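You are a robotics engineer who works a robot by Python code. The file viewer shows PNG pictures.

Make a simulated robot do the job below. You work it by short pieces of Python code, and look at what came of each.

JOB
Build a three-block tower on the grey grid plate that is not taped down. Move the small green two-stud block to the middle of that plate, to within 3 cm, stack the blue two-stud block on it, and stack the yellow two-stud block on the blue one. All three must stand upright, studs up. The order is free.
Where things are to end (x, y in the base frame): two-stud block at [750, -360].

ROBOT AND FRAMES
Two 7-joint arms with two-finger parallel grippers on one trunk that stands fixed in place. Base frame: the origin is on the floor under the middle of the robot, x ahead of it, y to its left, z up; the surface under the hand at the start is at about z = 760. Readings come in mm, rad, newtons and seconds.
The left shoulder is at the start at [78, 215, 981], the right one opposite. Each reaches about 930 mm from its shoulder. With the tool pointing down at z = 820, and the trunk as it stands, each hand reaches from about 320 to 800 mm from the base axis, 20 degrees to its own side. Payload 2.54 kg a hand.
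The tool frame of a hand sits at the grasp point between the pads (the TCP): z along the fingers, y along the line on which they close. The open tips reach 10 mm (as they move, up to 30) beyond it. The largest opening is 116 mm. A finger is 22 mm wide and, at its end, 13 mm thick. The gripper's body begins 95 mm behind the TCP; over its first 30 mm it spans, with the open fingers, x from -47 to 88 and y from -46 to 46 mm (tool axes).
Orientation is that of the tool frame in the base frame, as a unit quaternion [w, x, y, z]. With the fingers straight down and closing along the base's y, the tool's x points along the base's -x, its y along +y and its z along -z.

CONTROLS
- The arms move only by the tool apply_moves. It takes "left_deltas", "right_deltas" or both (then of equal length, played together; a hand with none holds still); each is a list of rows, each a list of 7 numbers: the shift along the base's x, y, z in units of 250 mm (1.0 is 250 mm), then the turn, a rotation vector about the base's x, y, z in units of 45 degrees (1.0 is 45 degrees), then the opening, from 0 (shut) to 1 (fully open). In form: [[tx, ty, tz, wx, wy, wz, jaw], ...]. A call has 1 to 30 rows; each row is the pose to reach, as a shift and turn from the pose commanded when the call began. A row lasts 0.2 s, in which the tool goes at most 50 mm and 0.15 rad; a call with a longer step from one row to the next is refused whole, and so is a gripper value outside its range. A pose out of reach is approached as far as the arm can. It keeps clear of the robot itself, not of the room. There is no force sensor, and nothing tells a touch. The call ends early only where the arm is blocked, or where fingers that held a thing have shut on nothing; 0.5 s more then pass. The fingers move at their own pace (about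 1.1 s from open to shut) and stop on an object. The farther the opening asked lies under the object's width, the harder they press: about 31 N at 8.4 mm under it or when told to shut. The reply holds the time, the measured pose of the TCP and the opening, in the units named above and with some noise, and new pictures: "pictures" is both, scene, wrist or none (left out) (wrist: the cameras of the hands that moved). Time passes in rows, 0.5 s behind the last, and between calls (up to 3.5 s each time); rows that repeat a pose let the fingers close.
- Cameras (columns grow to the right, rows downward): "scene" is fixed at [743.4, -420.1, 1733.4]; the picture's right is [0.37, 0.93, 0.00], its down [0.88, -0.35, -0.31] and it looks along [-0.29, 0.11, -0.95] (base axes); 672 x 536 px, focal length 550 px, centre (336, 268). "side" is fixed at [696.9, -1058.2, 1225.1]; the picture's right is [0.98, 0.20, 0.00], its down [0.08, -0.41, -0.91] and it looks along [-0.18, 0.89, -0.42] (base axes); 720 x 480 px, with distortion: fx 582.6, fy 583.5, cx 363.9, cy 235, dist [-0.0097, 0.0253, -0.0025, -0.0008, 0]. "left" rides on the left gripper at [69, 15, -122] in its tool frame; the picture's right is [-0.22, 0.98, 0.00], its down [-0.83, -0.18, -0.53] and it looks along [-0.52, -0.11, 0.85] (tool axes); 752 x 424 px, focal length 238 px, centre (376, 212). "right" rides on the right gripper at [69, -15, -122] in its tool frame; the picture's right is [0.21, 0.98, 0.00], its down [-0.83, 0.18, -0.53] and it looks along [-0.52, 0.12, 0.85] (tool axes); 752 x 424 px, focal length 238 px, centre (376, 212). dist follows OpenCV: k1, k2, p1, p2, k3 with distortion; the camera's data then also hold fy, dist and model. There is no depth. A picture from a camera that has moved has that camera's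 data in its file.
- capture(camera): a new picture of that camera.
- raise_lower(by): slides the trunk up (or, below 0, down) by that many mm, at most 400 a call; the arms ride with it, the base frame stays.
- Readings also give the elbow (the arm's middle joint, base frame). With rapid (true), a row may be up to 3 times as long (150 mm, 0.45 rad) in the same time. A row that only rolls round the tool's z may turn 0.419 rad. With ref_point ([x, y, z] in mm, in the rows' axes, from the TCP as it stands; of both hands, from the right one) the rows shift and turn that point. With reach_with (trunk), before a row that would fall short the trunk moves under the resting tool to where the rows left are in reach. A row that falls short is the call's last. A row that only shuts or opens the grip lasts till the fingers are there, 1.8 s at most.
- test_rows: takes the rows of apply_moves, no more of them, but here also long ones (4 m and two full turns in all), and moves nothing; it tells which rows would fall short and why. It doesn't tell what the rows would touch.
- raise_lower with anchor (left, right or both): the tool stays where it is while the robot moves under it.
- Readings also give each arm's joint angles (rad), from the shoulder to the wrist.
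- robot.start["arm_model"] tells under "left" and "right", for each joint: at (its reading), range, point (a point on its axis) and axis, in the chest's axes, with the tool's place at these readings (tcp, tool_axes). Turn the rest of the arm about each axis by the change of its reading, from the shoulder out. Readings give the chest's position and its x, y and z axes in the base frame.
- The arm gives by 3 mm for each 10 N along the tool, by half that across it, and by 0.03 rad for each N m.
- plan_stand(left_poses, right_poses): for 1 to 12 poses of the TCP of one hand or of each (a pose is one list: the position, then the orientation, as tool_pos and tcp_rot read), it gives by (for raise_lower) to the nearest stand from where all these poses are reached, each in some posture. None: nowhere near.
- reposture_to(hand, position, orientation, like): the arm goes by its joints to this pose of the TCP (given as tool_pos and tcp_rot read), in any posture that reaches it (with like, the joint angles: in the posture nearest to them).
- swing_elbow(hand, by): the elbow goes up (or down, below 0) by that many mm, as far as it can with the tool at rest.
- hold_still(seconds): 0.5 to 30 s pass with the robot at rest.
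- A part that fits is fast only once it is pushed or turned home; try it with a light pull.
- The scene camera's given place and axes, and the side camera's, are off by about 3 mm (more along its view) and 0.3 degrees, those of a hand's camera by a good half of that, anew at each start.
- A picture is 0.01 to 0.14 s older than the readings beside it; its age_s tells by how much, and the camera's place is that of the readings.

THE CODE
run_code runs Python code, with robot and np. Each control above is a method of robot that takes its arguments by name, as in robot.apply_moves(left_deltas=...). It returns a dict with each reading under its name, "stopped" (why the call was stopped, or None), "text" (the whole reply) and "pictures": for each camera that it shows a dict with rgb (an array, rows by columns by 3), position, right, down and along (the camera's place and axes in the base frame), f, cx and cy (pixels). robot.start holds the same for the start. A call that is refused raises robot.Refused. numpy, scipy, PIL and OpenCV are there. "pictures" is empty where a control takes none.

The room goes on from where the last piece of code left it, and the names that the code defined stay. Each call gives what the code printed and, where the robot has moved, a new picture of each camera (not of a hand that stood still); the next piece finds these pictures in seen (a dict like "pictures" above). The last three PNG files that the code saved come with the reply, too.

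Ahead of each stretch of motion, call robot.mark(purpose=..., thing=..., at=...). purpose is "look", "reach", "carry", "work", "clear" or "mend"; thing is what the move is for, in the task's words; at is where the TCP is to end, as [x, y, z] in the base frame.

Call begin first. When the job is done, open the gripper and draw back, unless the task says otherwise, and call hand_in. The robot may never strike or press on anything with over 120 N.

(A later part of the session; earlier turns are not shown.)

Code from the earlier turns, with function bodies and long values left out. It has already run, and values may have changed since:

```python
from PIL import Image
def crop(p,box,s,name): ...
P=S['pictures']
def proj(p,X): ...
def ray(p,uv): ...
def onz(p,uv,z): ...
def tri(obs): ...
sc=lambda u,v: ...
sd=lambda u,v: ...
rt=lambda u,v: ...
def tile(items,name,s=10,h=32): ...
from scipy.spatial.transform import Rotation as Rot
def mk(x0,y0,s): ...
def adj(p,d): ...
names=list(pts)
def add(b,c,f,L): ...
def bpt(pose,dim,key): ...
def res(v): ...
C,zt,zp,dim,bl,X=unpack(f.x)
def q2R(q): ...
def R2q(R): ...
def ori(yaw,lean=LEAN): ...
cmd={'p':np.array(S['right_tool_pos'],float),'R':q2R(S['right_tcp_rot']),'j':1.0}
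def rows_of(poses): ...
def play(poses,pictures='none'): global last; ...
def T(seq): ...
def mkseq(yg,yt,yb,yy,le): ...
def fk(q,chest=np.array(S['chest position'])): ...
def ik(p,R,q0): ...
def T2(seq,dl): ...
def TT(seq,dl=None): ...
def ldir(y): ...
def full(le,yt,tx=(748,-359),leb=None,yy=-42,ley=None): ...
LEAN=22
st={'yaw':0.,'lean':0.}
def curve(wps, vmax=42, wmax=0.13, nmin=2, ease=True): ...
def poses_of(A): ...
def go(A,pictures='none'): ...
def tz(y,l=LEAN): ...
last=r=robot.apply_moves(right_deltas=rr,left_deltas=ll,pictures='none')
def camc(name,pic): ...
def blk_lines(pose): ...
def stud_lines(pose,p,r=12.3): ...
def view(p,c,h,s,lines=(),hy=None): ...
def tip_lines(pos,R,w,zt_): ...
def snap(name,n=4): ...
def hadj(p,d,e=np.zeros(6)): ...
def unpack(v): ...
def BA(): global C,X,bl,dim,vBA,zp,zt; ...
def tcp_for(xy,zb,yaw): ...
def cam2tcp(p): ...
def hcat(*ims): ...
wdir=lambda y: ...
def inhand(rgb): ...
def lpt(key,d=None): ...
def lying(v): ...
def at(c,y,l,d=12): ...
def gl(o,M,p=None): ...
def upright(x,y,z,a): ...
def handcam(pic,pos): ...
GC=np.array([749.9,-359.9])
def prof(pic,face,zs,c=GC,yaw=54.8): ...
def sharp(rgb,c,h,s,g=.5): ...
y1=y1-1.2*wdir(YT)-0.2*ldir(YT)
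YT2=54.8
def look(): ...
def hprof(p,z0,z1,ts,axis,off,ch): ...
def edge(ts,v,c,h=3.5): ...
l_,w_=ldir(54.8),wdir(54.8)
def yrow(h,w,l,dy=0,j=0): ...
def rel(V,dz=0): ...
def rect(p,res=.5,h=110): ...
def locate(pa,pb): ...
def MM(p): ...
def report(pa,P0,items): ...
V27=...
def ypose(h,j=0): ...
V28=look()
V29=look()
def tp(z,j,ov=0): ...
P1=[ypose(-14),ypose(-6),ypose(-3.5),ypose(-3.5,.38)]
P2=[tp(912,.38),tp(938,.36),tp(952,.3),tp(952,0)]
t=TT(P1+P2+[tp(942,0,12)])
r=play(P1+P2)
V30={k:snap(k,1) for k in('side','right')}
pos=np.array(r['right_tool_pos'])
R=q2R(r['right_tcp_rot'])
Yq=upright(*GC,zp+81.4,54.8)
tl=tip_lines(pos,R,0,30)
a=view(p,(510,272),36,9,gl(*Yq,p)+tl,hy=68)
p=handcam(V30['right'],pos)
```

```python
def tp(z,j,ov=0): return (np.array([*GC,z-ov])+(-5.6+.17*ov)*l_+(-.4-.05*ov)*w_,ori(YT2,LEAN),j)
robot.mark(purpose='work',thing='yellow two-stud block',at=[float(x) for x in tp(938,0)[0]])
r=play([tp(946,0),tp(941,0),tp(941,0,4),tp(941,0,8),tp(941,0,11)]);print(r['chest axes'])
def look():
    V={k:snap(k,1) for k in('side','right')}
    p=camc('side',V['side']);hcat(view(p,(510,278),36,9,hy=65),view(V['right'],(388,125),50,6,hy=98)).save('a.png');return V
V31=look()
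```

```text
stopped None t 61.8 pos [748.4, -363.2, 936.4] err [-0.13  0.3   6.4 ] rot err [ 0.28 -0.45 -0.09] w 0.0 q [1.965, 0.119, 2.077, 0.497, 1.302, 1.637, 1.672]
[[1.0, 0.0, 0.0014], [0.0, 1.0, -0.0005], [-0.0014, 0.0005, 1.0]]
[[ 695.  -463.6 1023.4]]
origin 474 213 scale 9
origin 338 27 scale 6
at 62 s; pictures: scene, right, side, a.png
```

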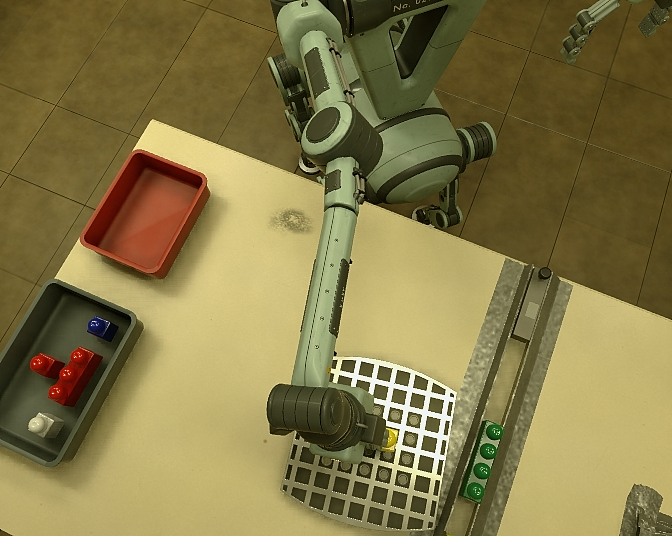

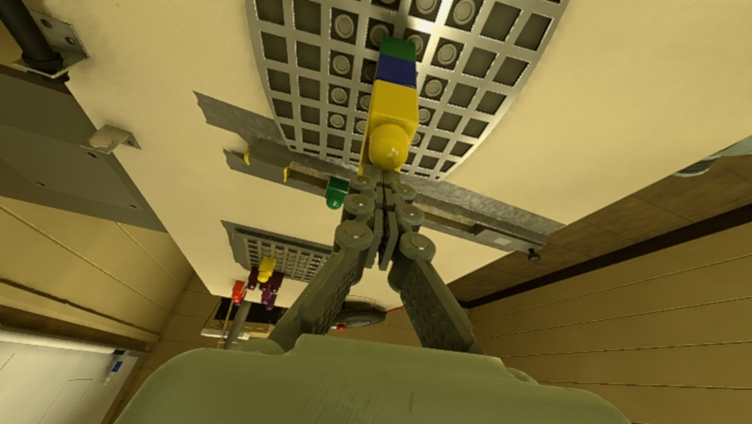

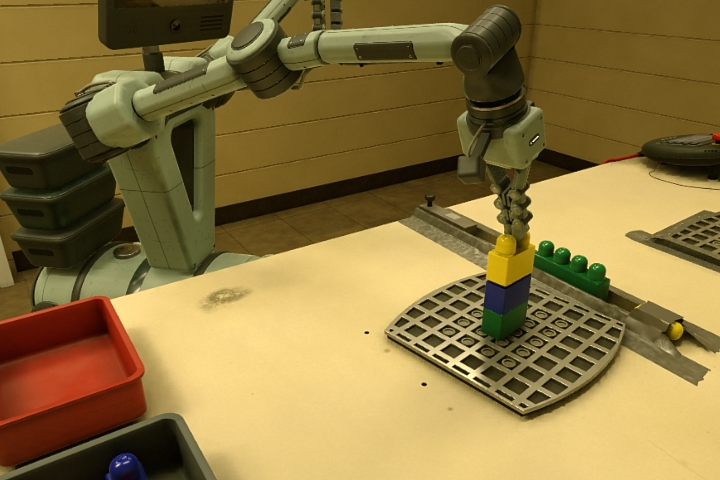

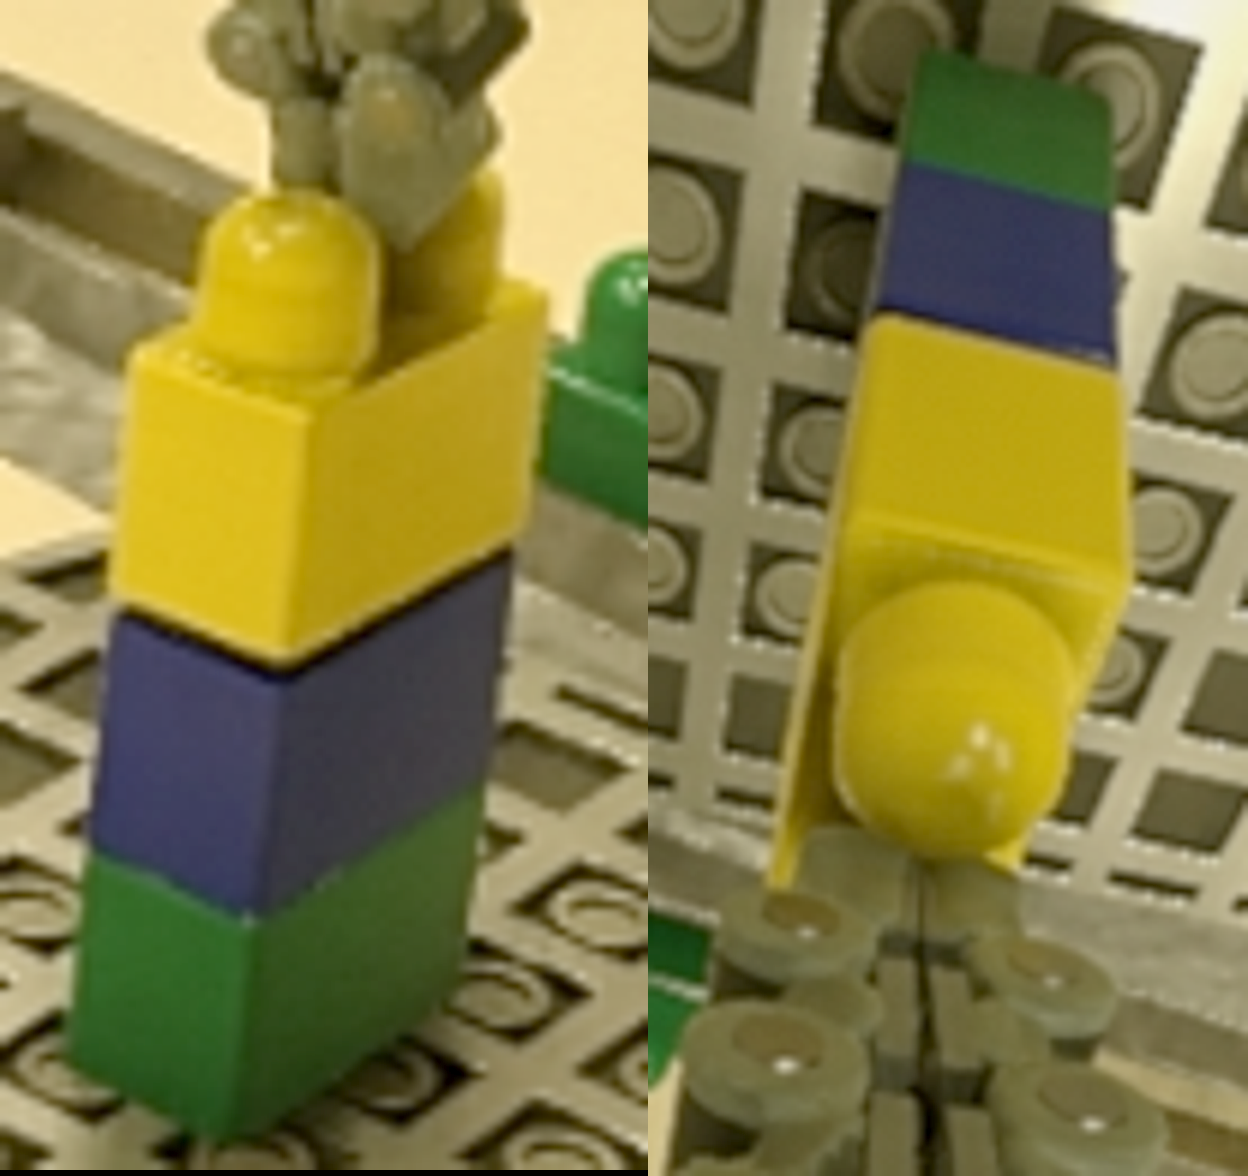

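```python
r=play([tp(941,0,15),tp(941,0,19),tp(941,0,22)]);print(r['chest axes'])
V32=look()
```

```text
stopped None t 62.6 pos [746.9, -362.6, 935.4] err [-3.15 -0.32 16.4 ] rot err [ 0.28 -1.24 -0.06] w 0.0 q [1.965, 0.112, 2.077, 0.52, 1.309, 1.623, 1.653]
[[1.0, 0.0, 0.0036], [0.0, 1.0, -0.0013], [-0.0036, 0.0013, 1.0]]
[[ 695.5 -464.1 1021.1]]
origin 474 213 scale 9
origin 338 27 scale 6
at 63 s; pictures: scene, side, a.png
```

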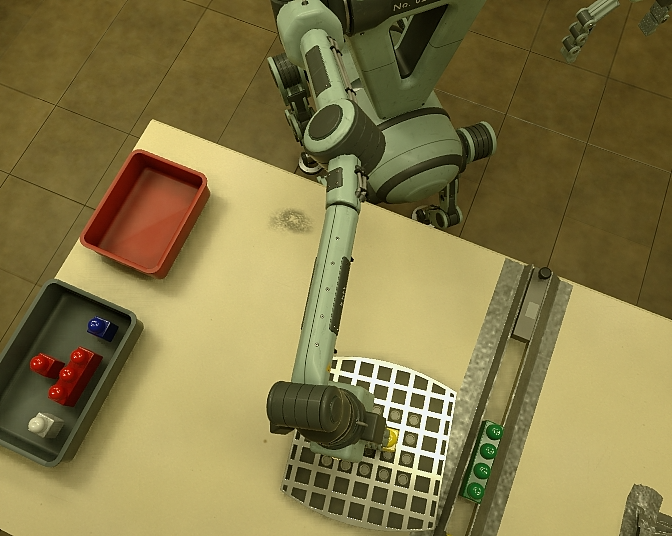

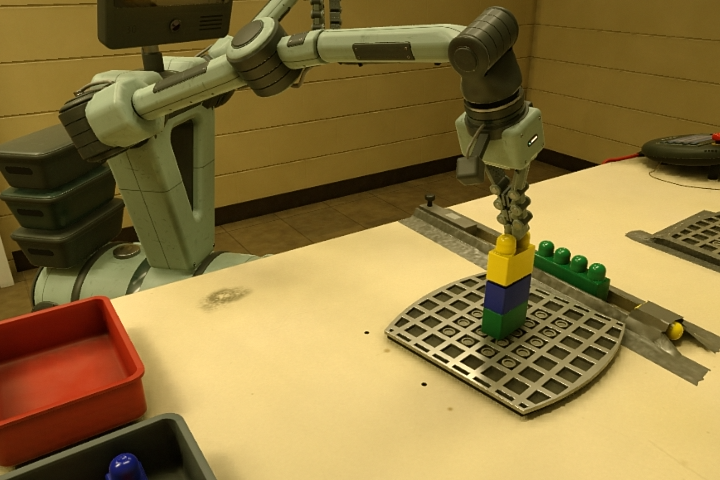

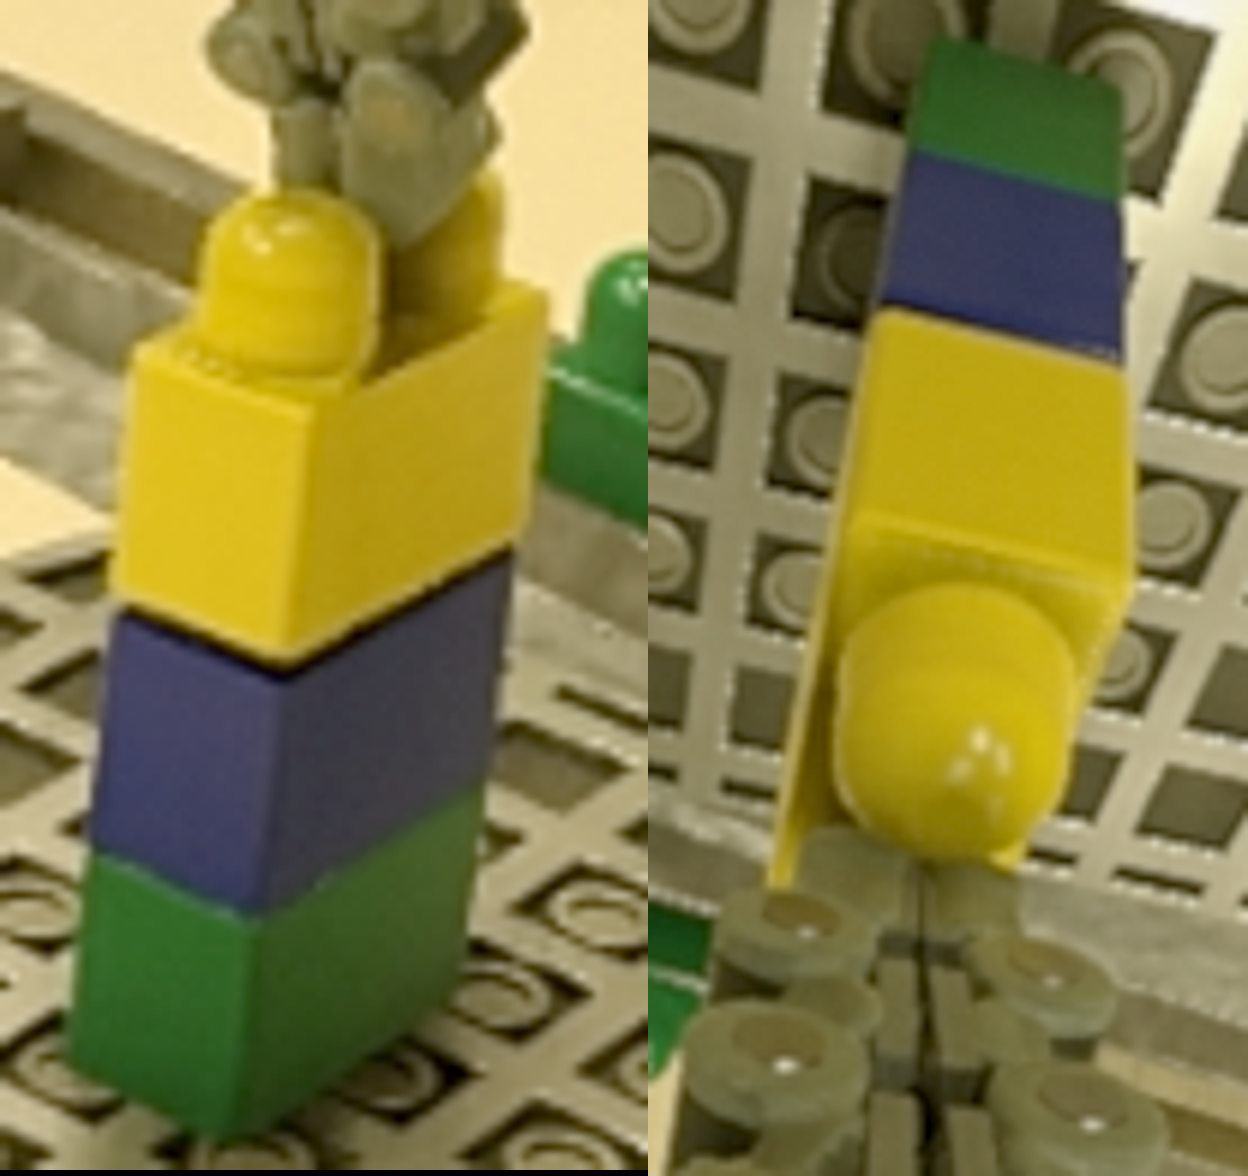

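```python
print(rel(V27))
y2=np.array([*GC,892.3])-6.6*l_-0.3*w_
def yp(h,w=0,l=0,j=0,rl=0,rw=0):
    ov=max(0,-h)
    return (y2+[0,0,h]+(.17*ov+l)*l_+(w-.06*ov)*w_,Rot.from_rotvec(l_*np.radians(.04*ov+rl)+w_*np.radians(rw))*ori(YT2,LEAN),j)
Pq=[tp(941,0,10),tp(941,0),tp(946,0),tp(946,.42),yp(35,j=.42),yp(12,j=.42),yp(0,j=.42),yp(0)]
assert 'every row' in TT(Pq)
robot.mark(purpose='mend',thing='yellow two-stud block',at=[float(x) for x in y2])
r=play(Pq)
def look():
    V={k:robot.capture(camera=k)['pictures'][k] for k in('side','right')}
    p=camc('side',V['side']);hcat(view(p,(510,280),36,9,hy=63),view(V['right'],(388,135),50,6,hy=95)).save('a.png');return V
V33=look();print(rel(V33))
```

```text
(array([-15.55,  16.08, -15.39,  16.28, -15.24,  16.95]), np.float64(808.2560640110524), np.float64(850.4651471048321))
stopped None t 66.6 pos [745.1, -366.2, 892.3] err [-1.24 -0.73  0.  ] rot err [ 0.08 -0.27 -0.24] w 31.5 q [1.951, 0.073, 2.128, 0.644, 1.272, 1.552, 1.578]
origin 474 217 scale 9
origin 338 40 scale 6
(array([-15.93,  15.5 , -15.84,  15.95, -15.58,  17.26]), np.float64(808.1110718047809), np.float64(850.8258194892205))
at 67 s; pictures: scene, right, side, a.png
```

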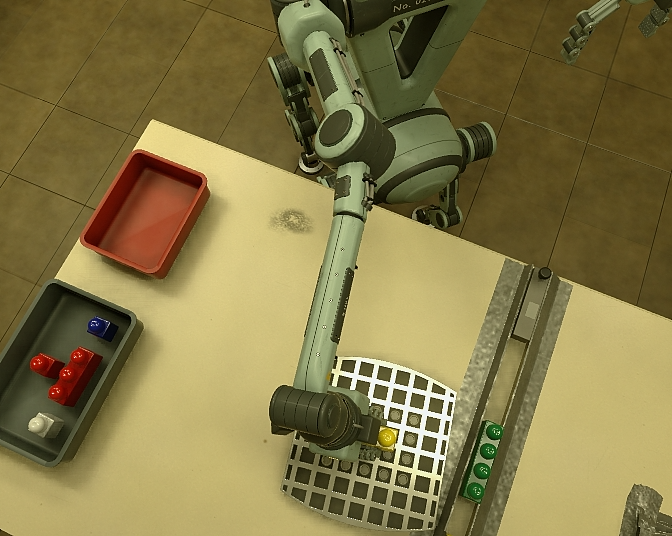

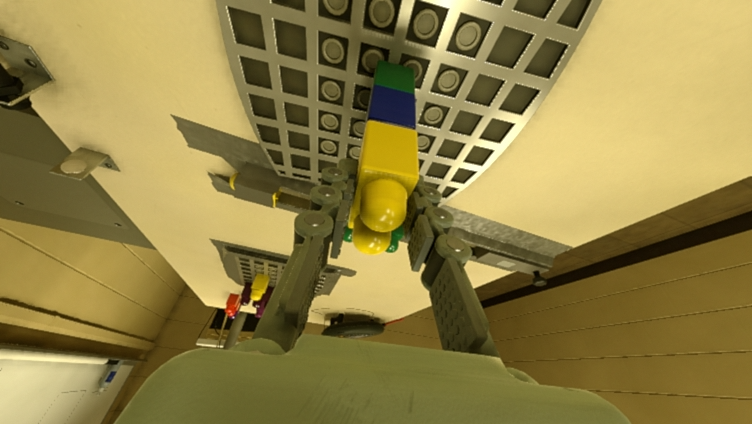

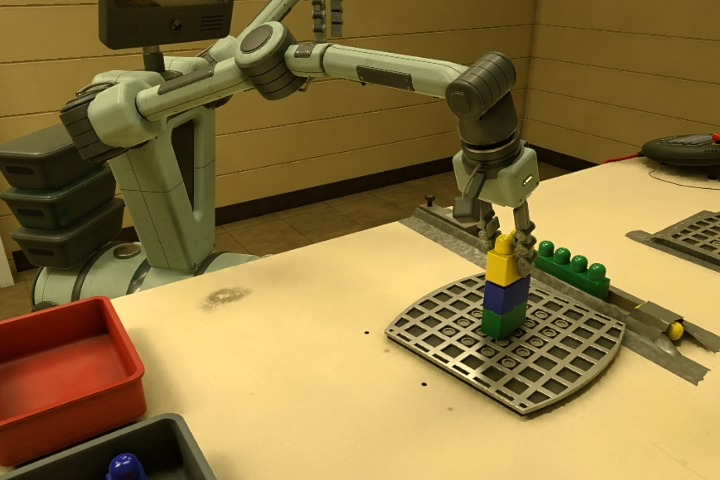

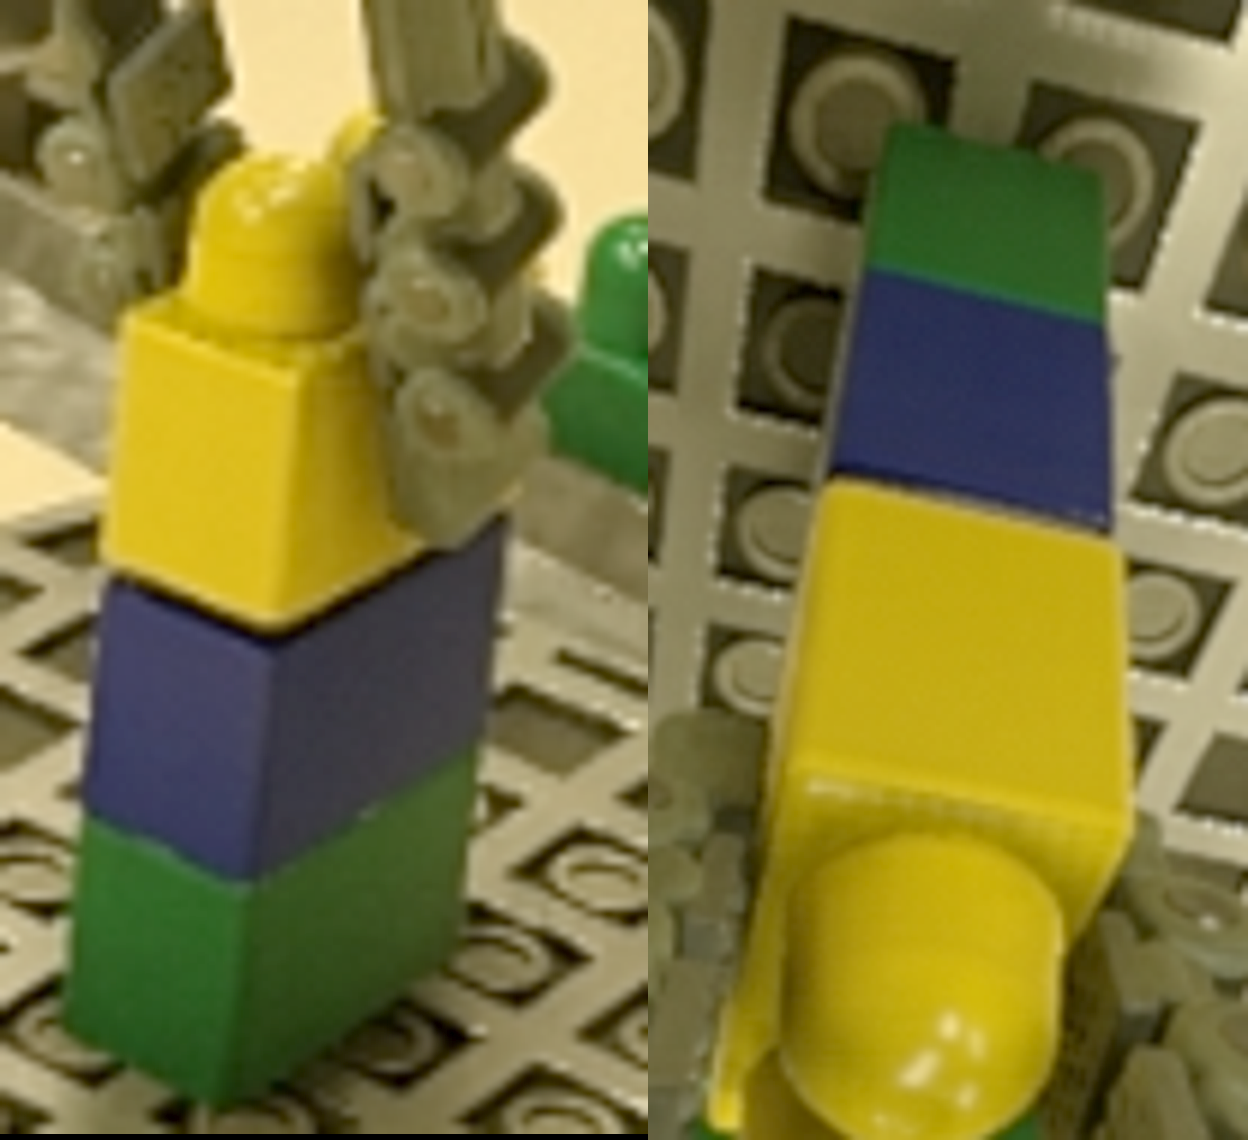

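```python
robot.mark(purpose='work',thing='yellow two-stud block',at=[float(x) for x in y2-[0,0,2.5]])
r=play([yp(5,-.8),yp(22,-.8),yp(42,-.8),yp(50,-.8)])
V34=look();Image.open('a.png').save('b.png')
p=handcam(V34['right'],np.array(r['right_tool_pos']))
view(p,(388,135),50,6,gl(*upright(*GC,zp+39.4,54.8))+gl(*upright(*GC,zp+131.4,54.8)),hy=110).save('c.png')
```

```text
stopped None t 67.9 pos [748.8, -366.2, 941.0] err [ 1.81 -0.27 -1.3 ] rot err [ 0.11 -0.13 -0.11] w 31.5 q [1.972, 0.141, 2.107, 0.461, 1.264, 1.648, 1.693]
origin 474 217 scale 9
origin 338 40 scale 6
origin 338 25 scale 6
at 68 s; pictures: scene, right, side, a.png, b.png, c.png
```

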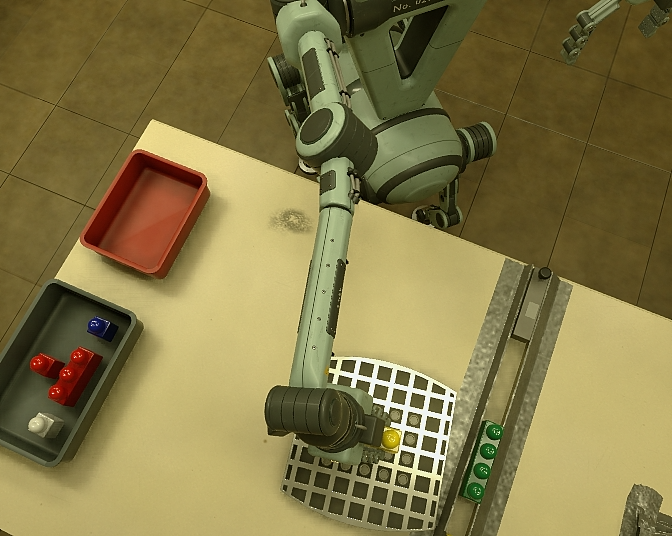

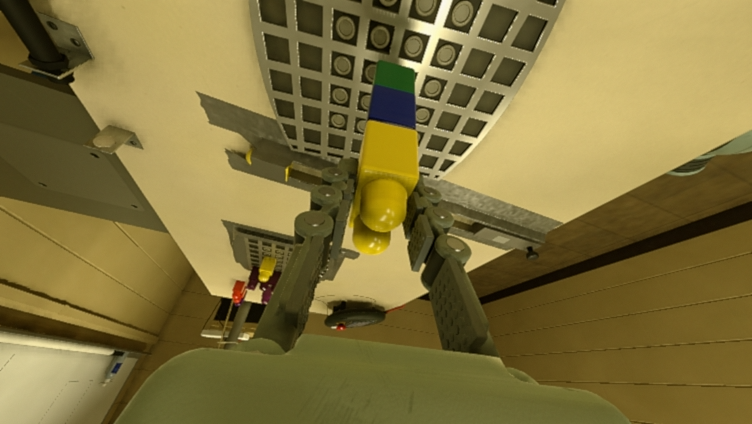

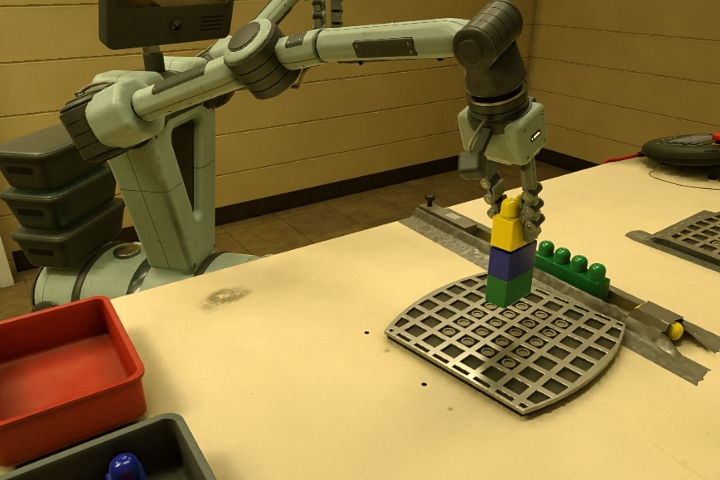

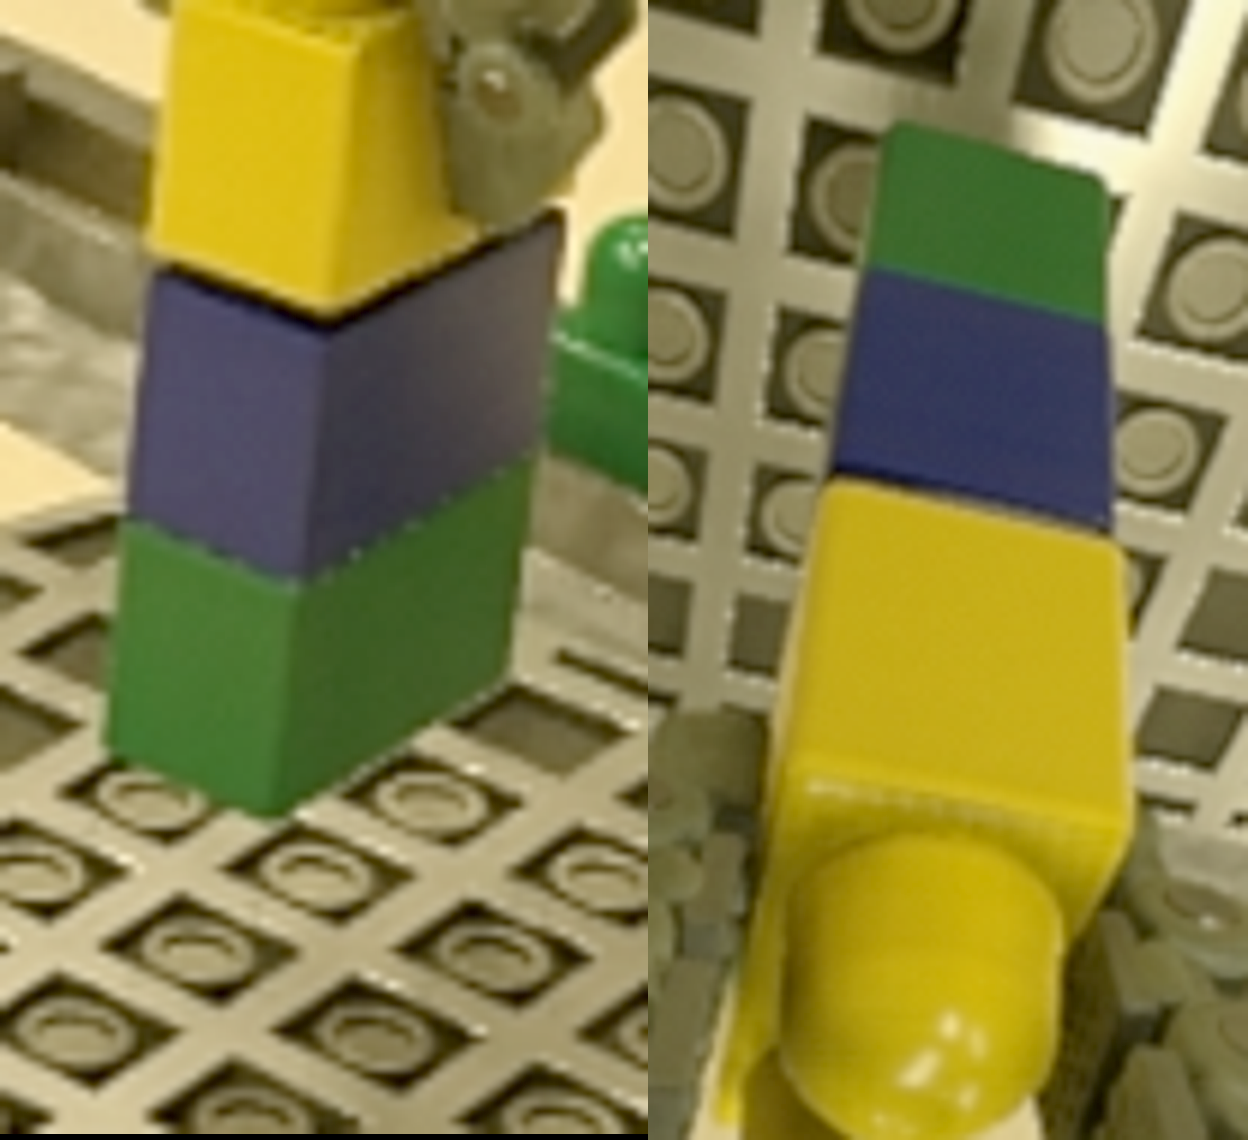

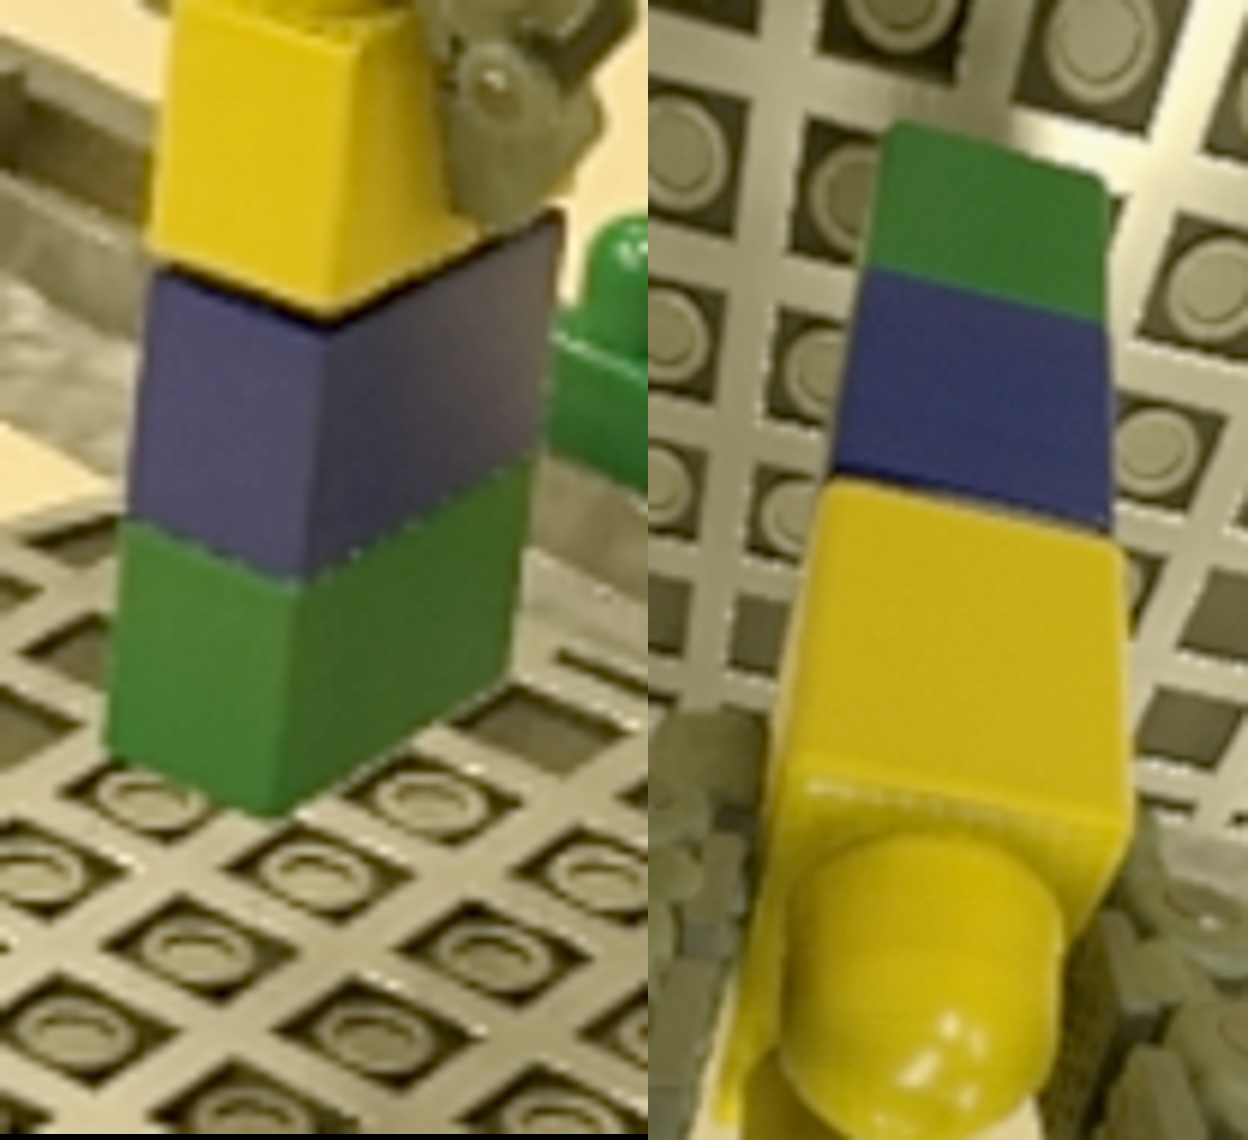

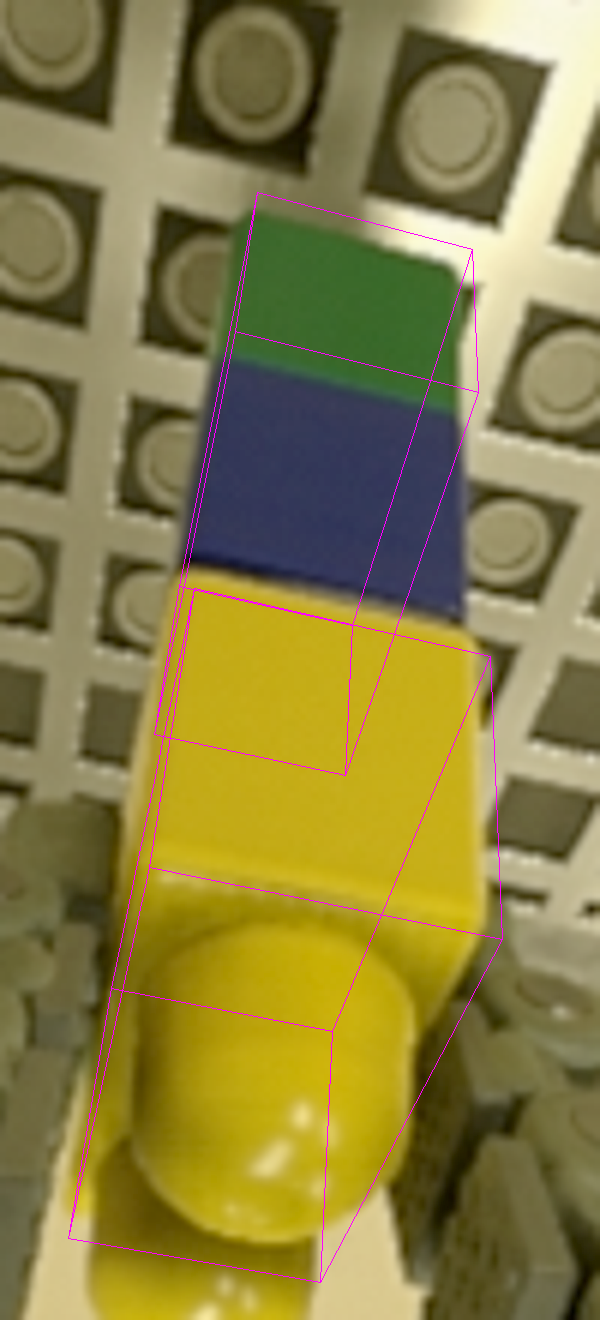

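```python
robot.mark(purpose='carry',thing='three-block tower',at=[float(x) for x in y2])
r=play([yp(h,-.6) for h in(38,22,10,4,0,-4,-9,-13)])
V35=look();print(rel(V35))
```

```text
stopped None t 69.8 pos [747.3, -365.9, 891.7] err [-1.44 -1.44 12.4 ] rot err [-0.29 -0.89 -0.02] w 31.5 q [1.934, 0.084, 2.115, 0.616, 1.29, 1.553, 1.585]
origin 474 217 scale 9
origin 338 40 scale 6
(array([-15.55,  16.35, -15.39,  16.42, -15.41,  17.04]), np.float64(808.0072229500917), np.float64(850.8072362264334))
at 70 s; pictures: scene, right, side, a.png
```

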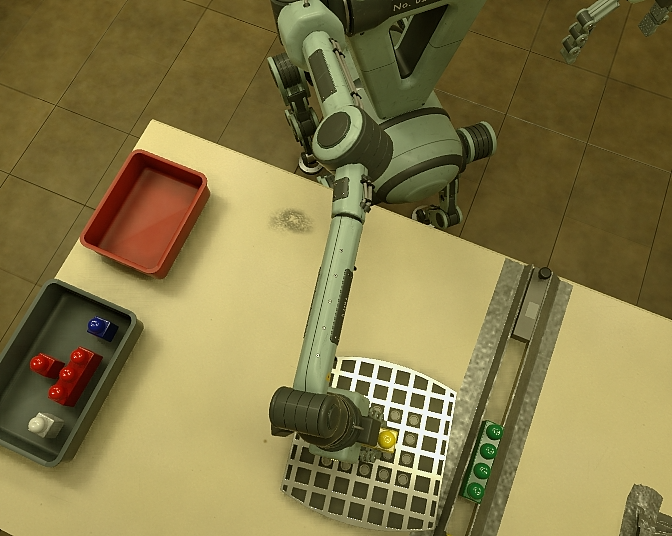

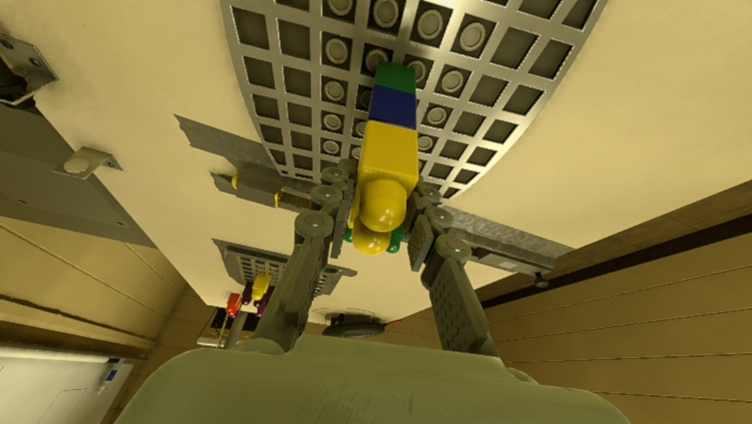

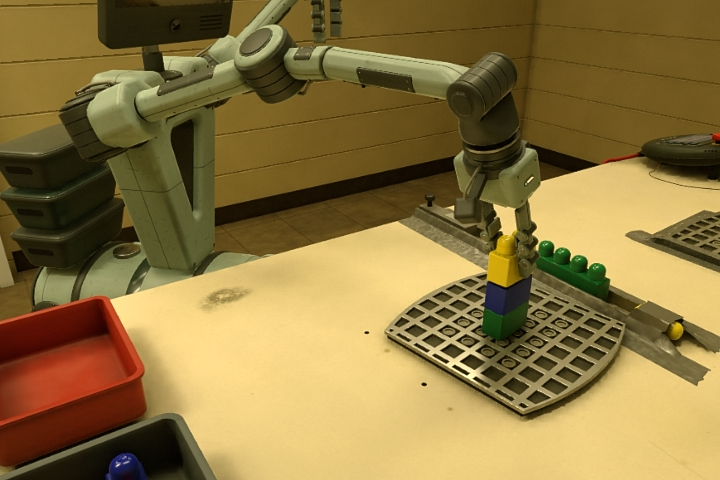

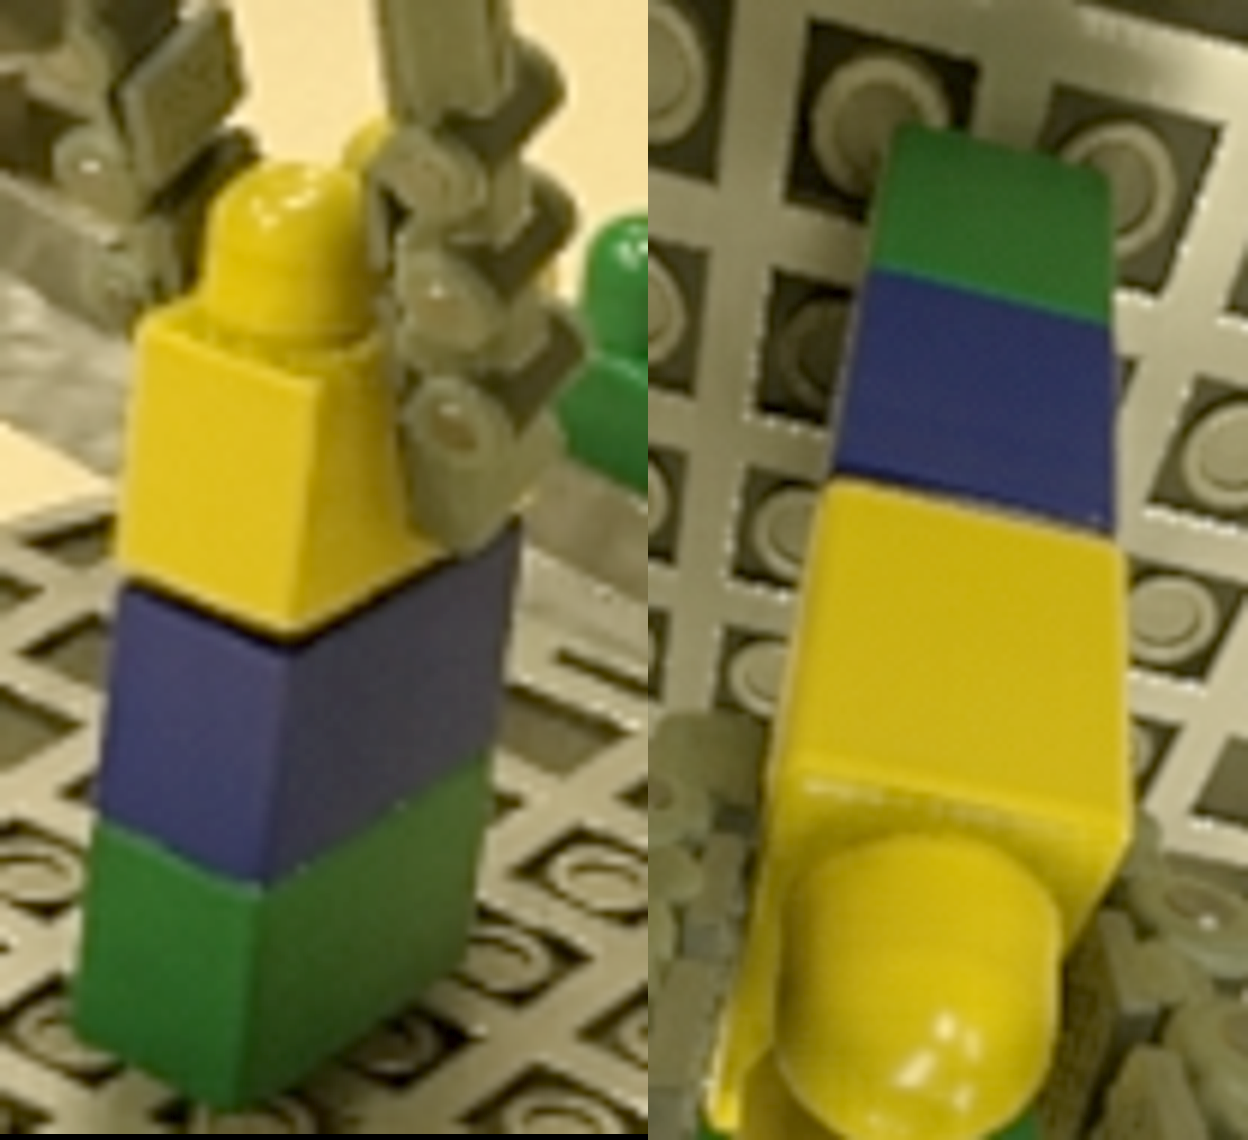

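```python
robot.mark(purpose='work',thing='yellow two-stud block',at=[float(x) for x in y2+[0,0,4.5]])
r=play([yp(h,-.6) for h in(-6,-1,4.5)])
V36=look();print(rel(V36))
```

```text
stopped None t 70.7 pos [746.9, -367.8, 896.0] err [ 0.07 -1.99 -0.8 ] rot err [ 0.12  0.15 -0.22] w 31.5 q [1.939, 0.091, 2.11, 0.595, 1.285, 1.576, 1.604]
origin 474 217 scale 9
origin 338 40 scale 6
(array([-15.47,  16.37, -15.26,  16.44, -15.4 ,  17.12]), np.float64(808.1079998521747), np.float64(850.7973485413036))
at 71 s; pictures: scene, right, side, a.png
```

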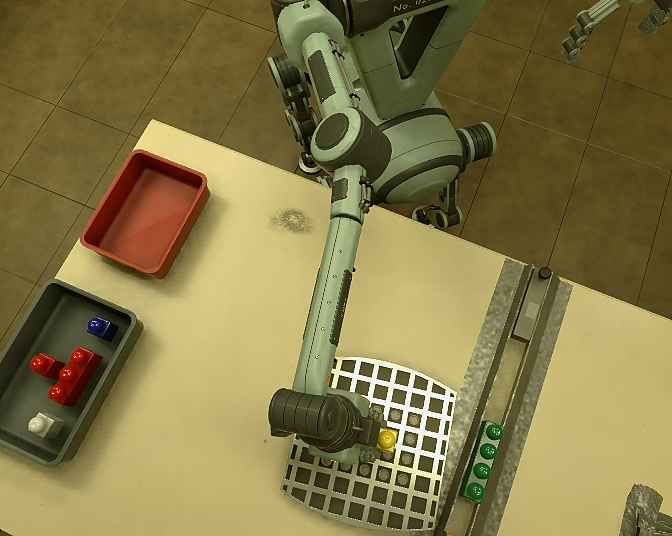

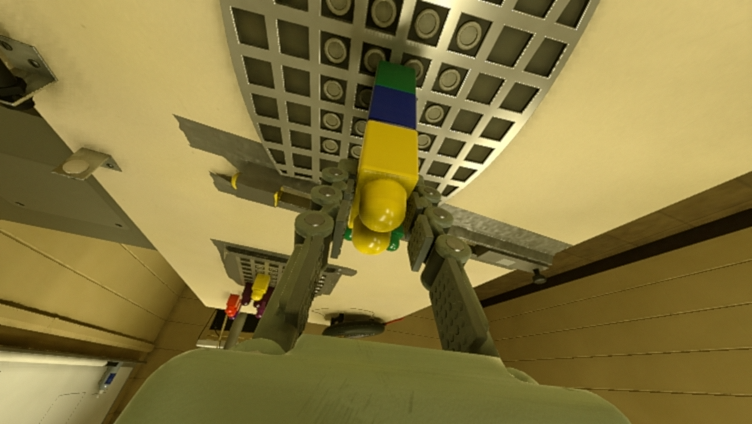

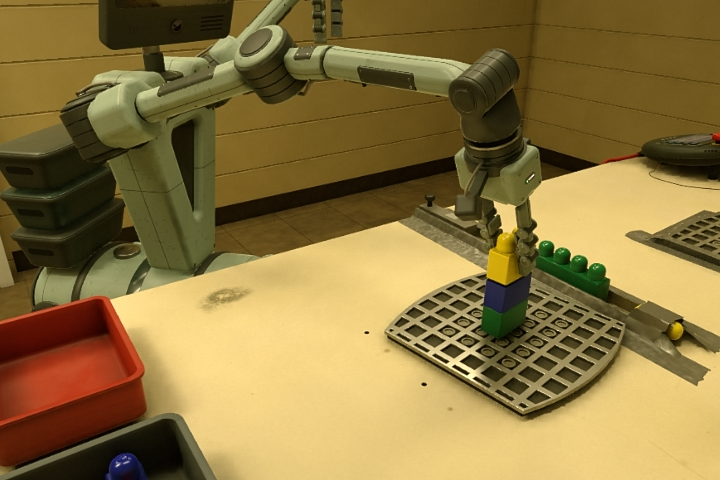

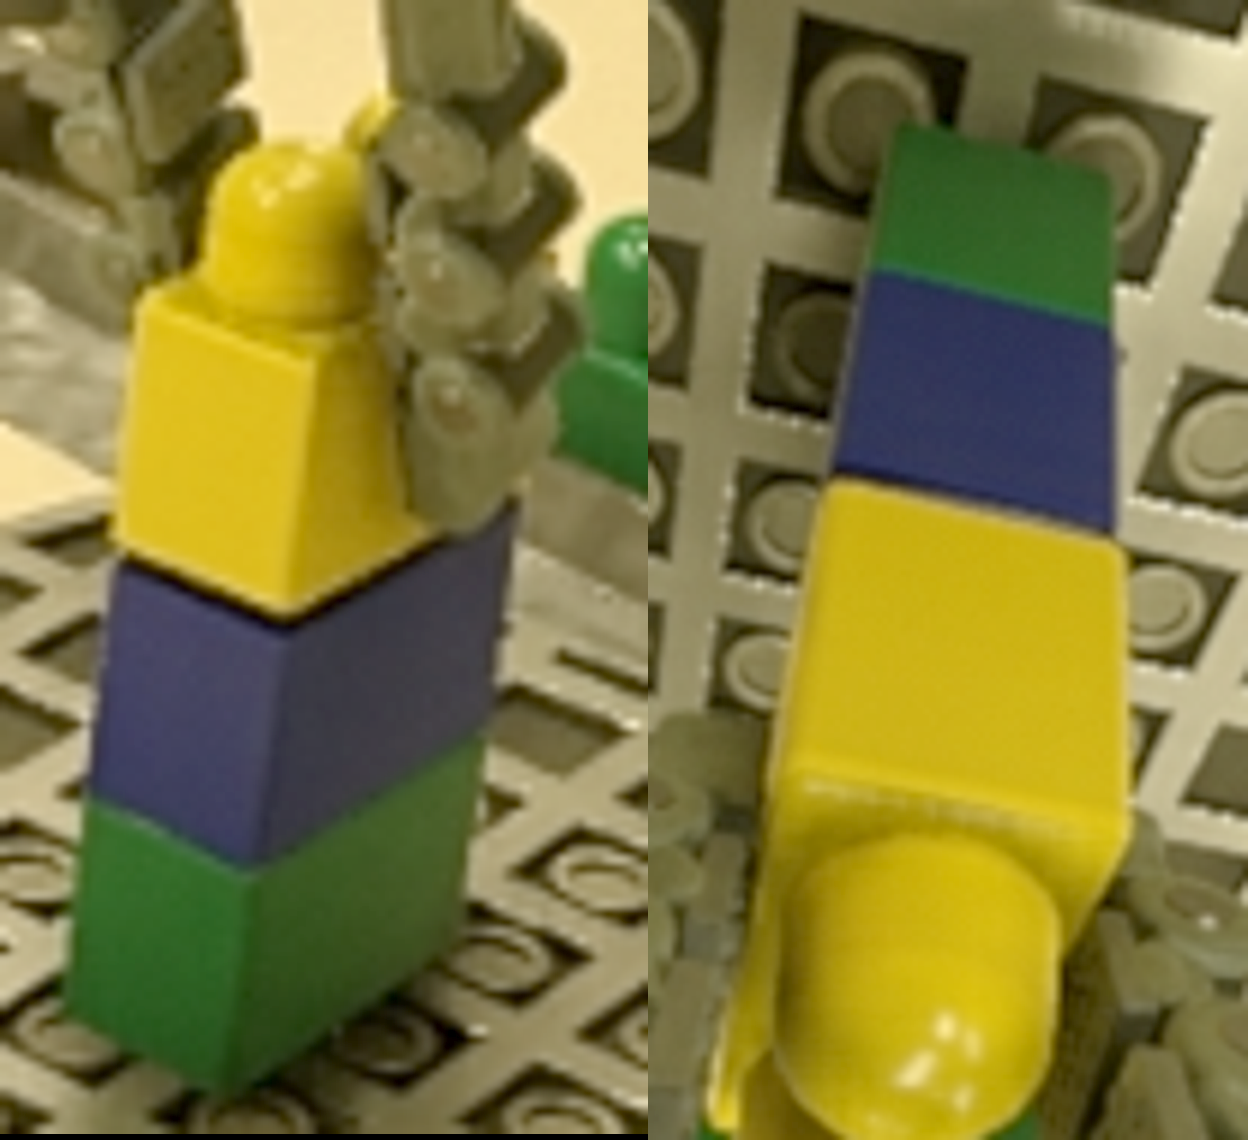

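```python
robot.mark(purpose='carry',thing='three-block tower',at=[float(x) for x in y2])
r=play([yp(1.5,-.6),yp(-1,-.6)])
st.update(yaw=YT2,lean=LEAN)
e0=cmd['p'].copy();end=np.array([672,-432,985.])
A=np.array([list(e0)+[YT2,LEAN,.55],list(e0-tz(YT2)*20)+[YT2,LEAN,.7],list(e0-tz(YT2)*54)+[YT2,LEAN,.85],[716,-402,968,YT2,LEAN,1],[686,-423,982,YT2,LEAN,1],list(end)+[YT2,LEAN,1]])
t=TT(poses_of(A));print(t);assert 'every row' in t
robot.mark(purpose='clear',thing='three-block tower',at=[float(x) for x in end])
r=go(A)
```

```text
stopped None t 71.5 pos [747.4, -367.7, 891.9] err [ 0.42 -1.99  0.6 ] rot err [ 0.1   0.1  -0.17] w 31.5 q [1.936, 0.087, 2.112, 0.607, 1.288, 1.567, 1.593]
every row is in reach
stopped None t 73.8 pos [673.1, -432.8, 982.6] err [ 1.1 -0.8 -2.4] rot err [ 0.18 -0.22 -0.22] w 116.1 q [2.15, 0.126, 2.054, 0.778, 1.178, 1.7, 1.442]
at 74 s; pictures: scene, right, side
```

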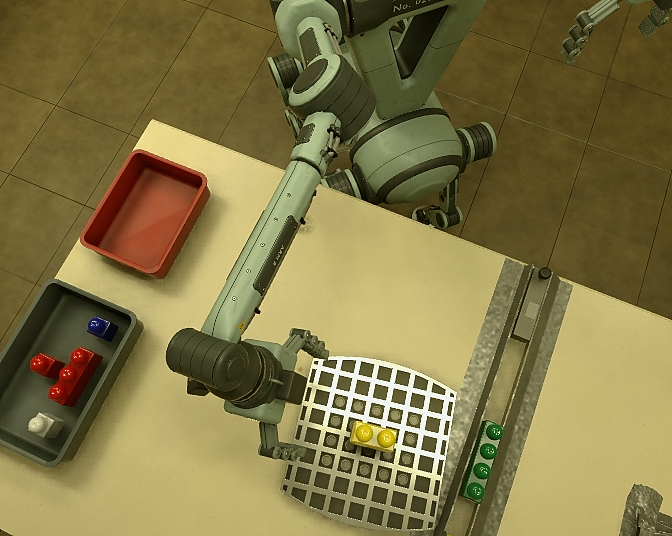

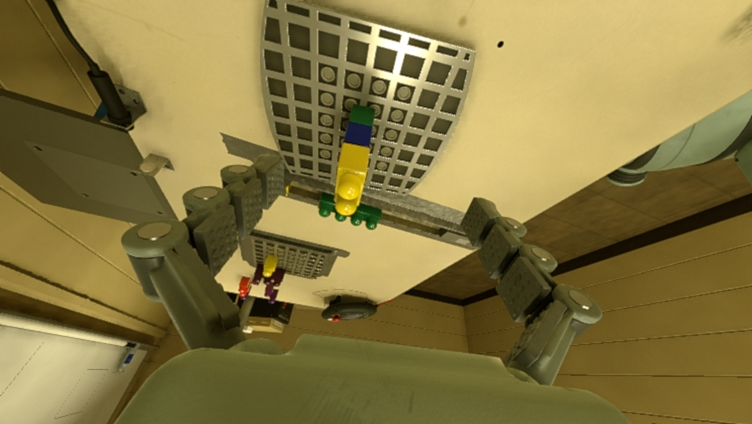

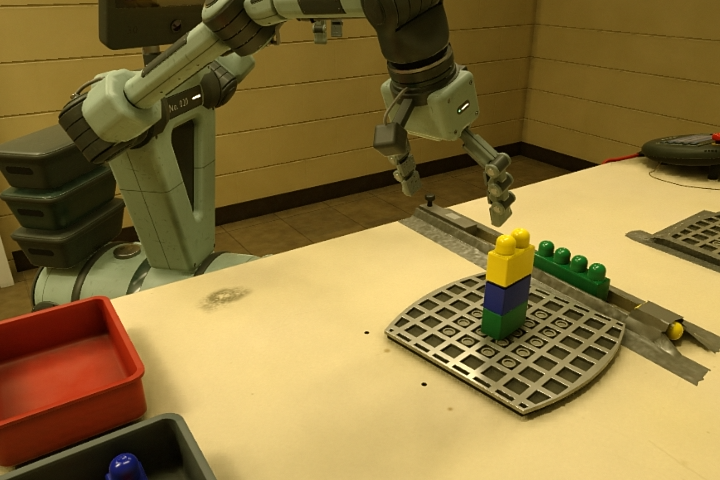

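```python
F={k:camc(k,snap(k)) for k in('side','scene')}
L=lambda p:gl(*upright(*GC,zp,54.8))+gl(*upright(*GC,zp+39.4,54.8))+gl(*upright(*GC,zp+81.4,54.8),p)
hcat(view(F['side'],(510,285),36,8,L(F['side']),hy=62),view(F['scene'],(374,437),36,9,gl(*upright(*GC,zp+81.4,54.8),F['scene']))).save('a.png')
d=np.abs(np.array(F['side']['rgb'],float)/np.mean(F['side']['rgb'])-np.array(P['side']['rgb'],float)/np.mean(P['side']['rgb']))
Image.fromarray(np.clip(d*250,0,255).astype(np.uint8)).save('b.png')
print('model centre',GC,'plate centre',np.mean([X[k] for k in names[4:8]],0))
```

```text
origin 474 223 scale 8
origin 338 401 scale 9
model centre [ 749.9 -359.9] plate centre [ 752.93 -359.93  772.69]
at 74 s; pictures: a.png, b.png
```

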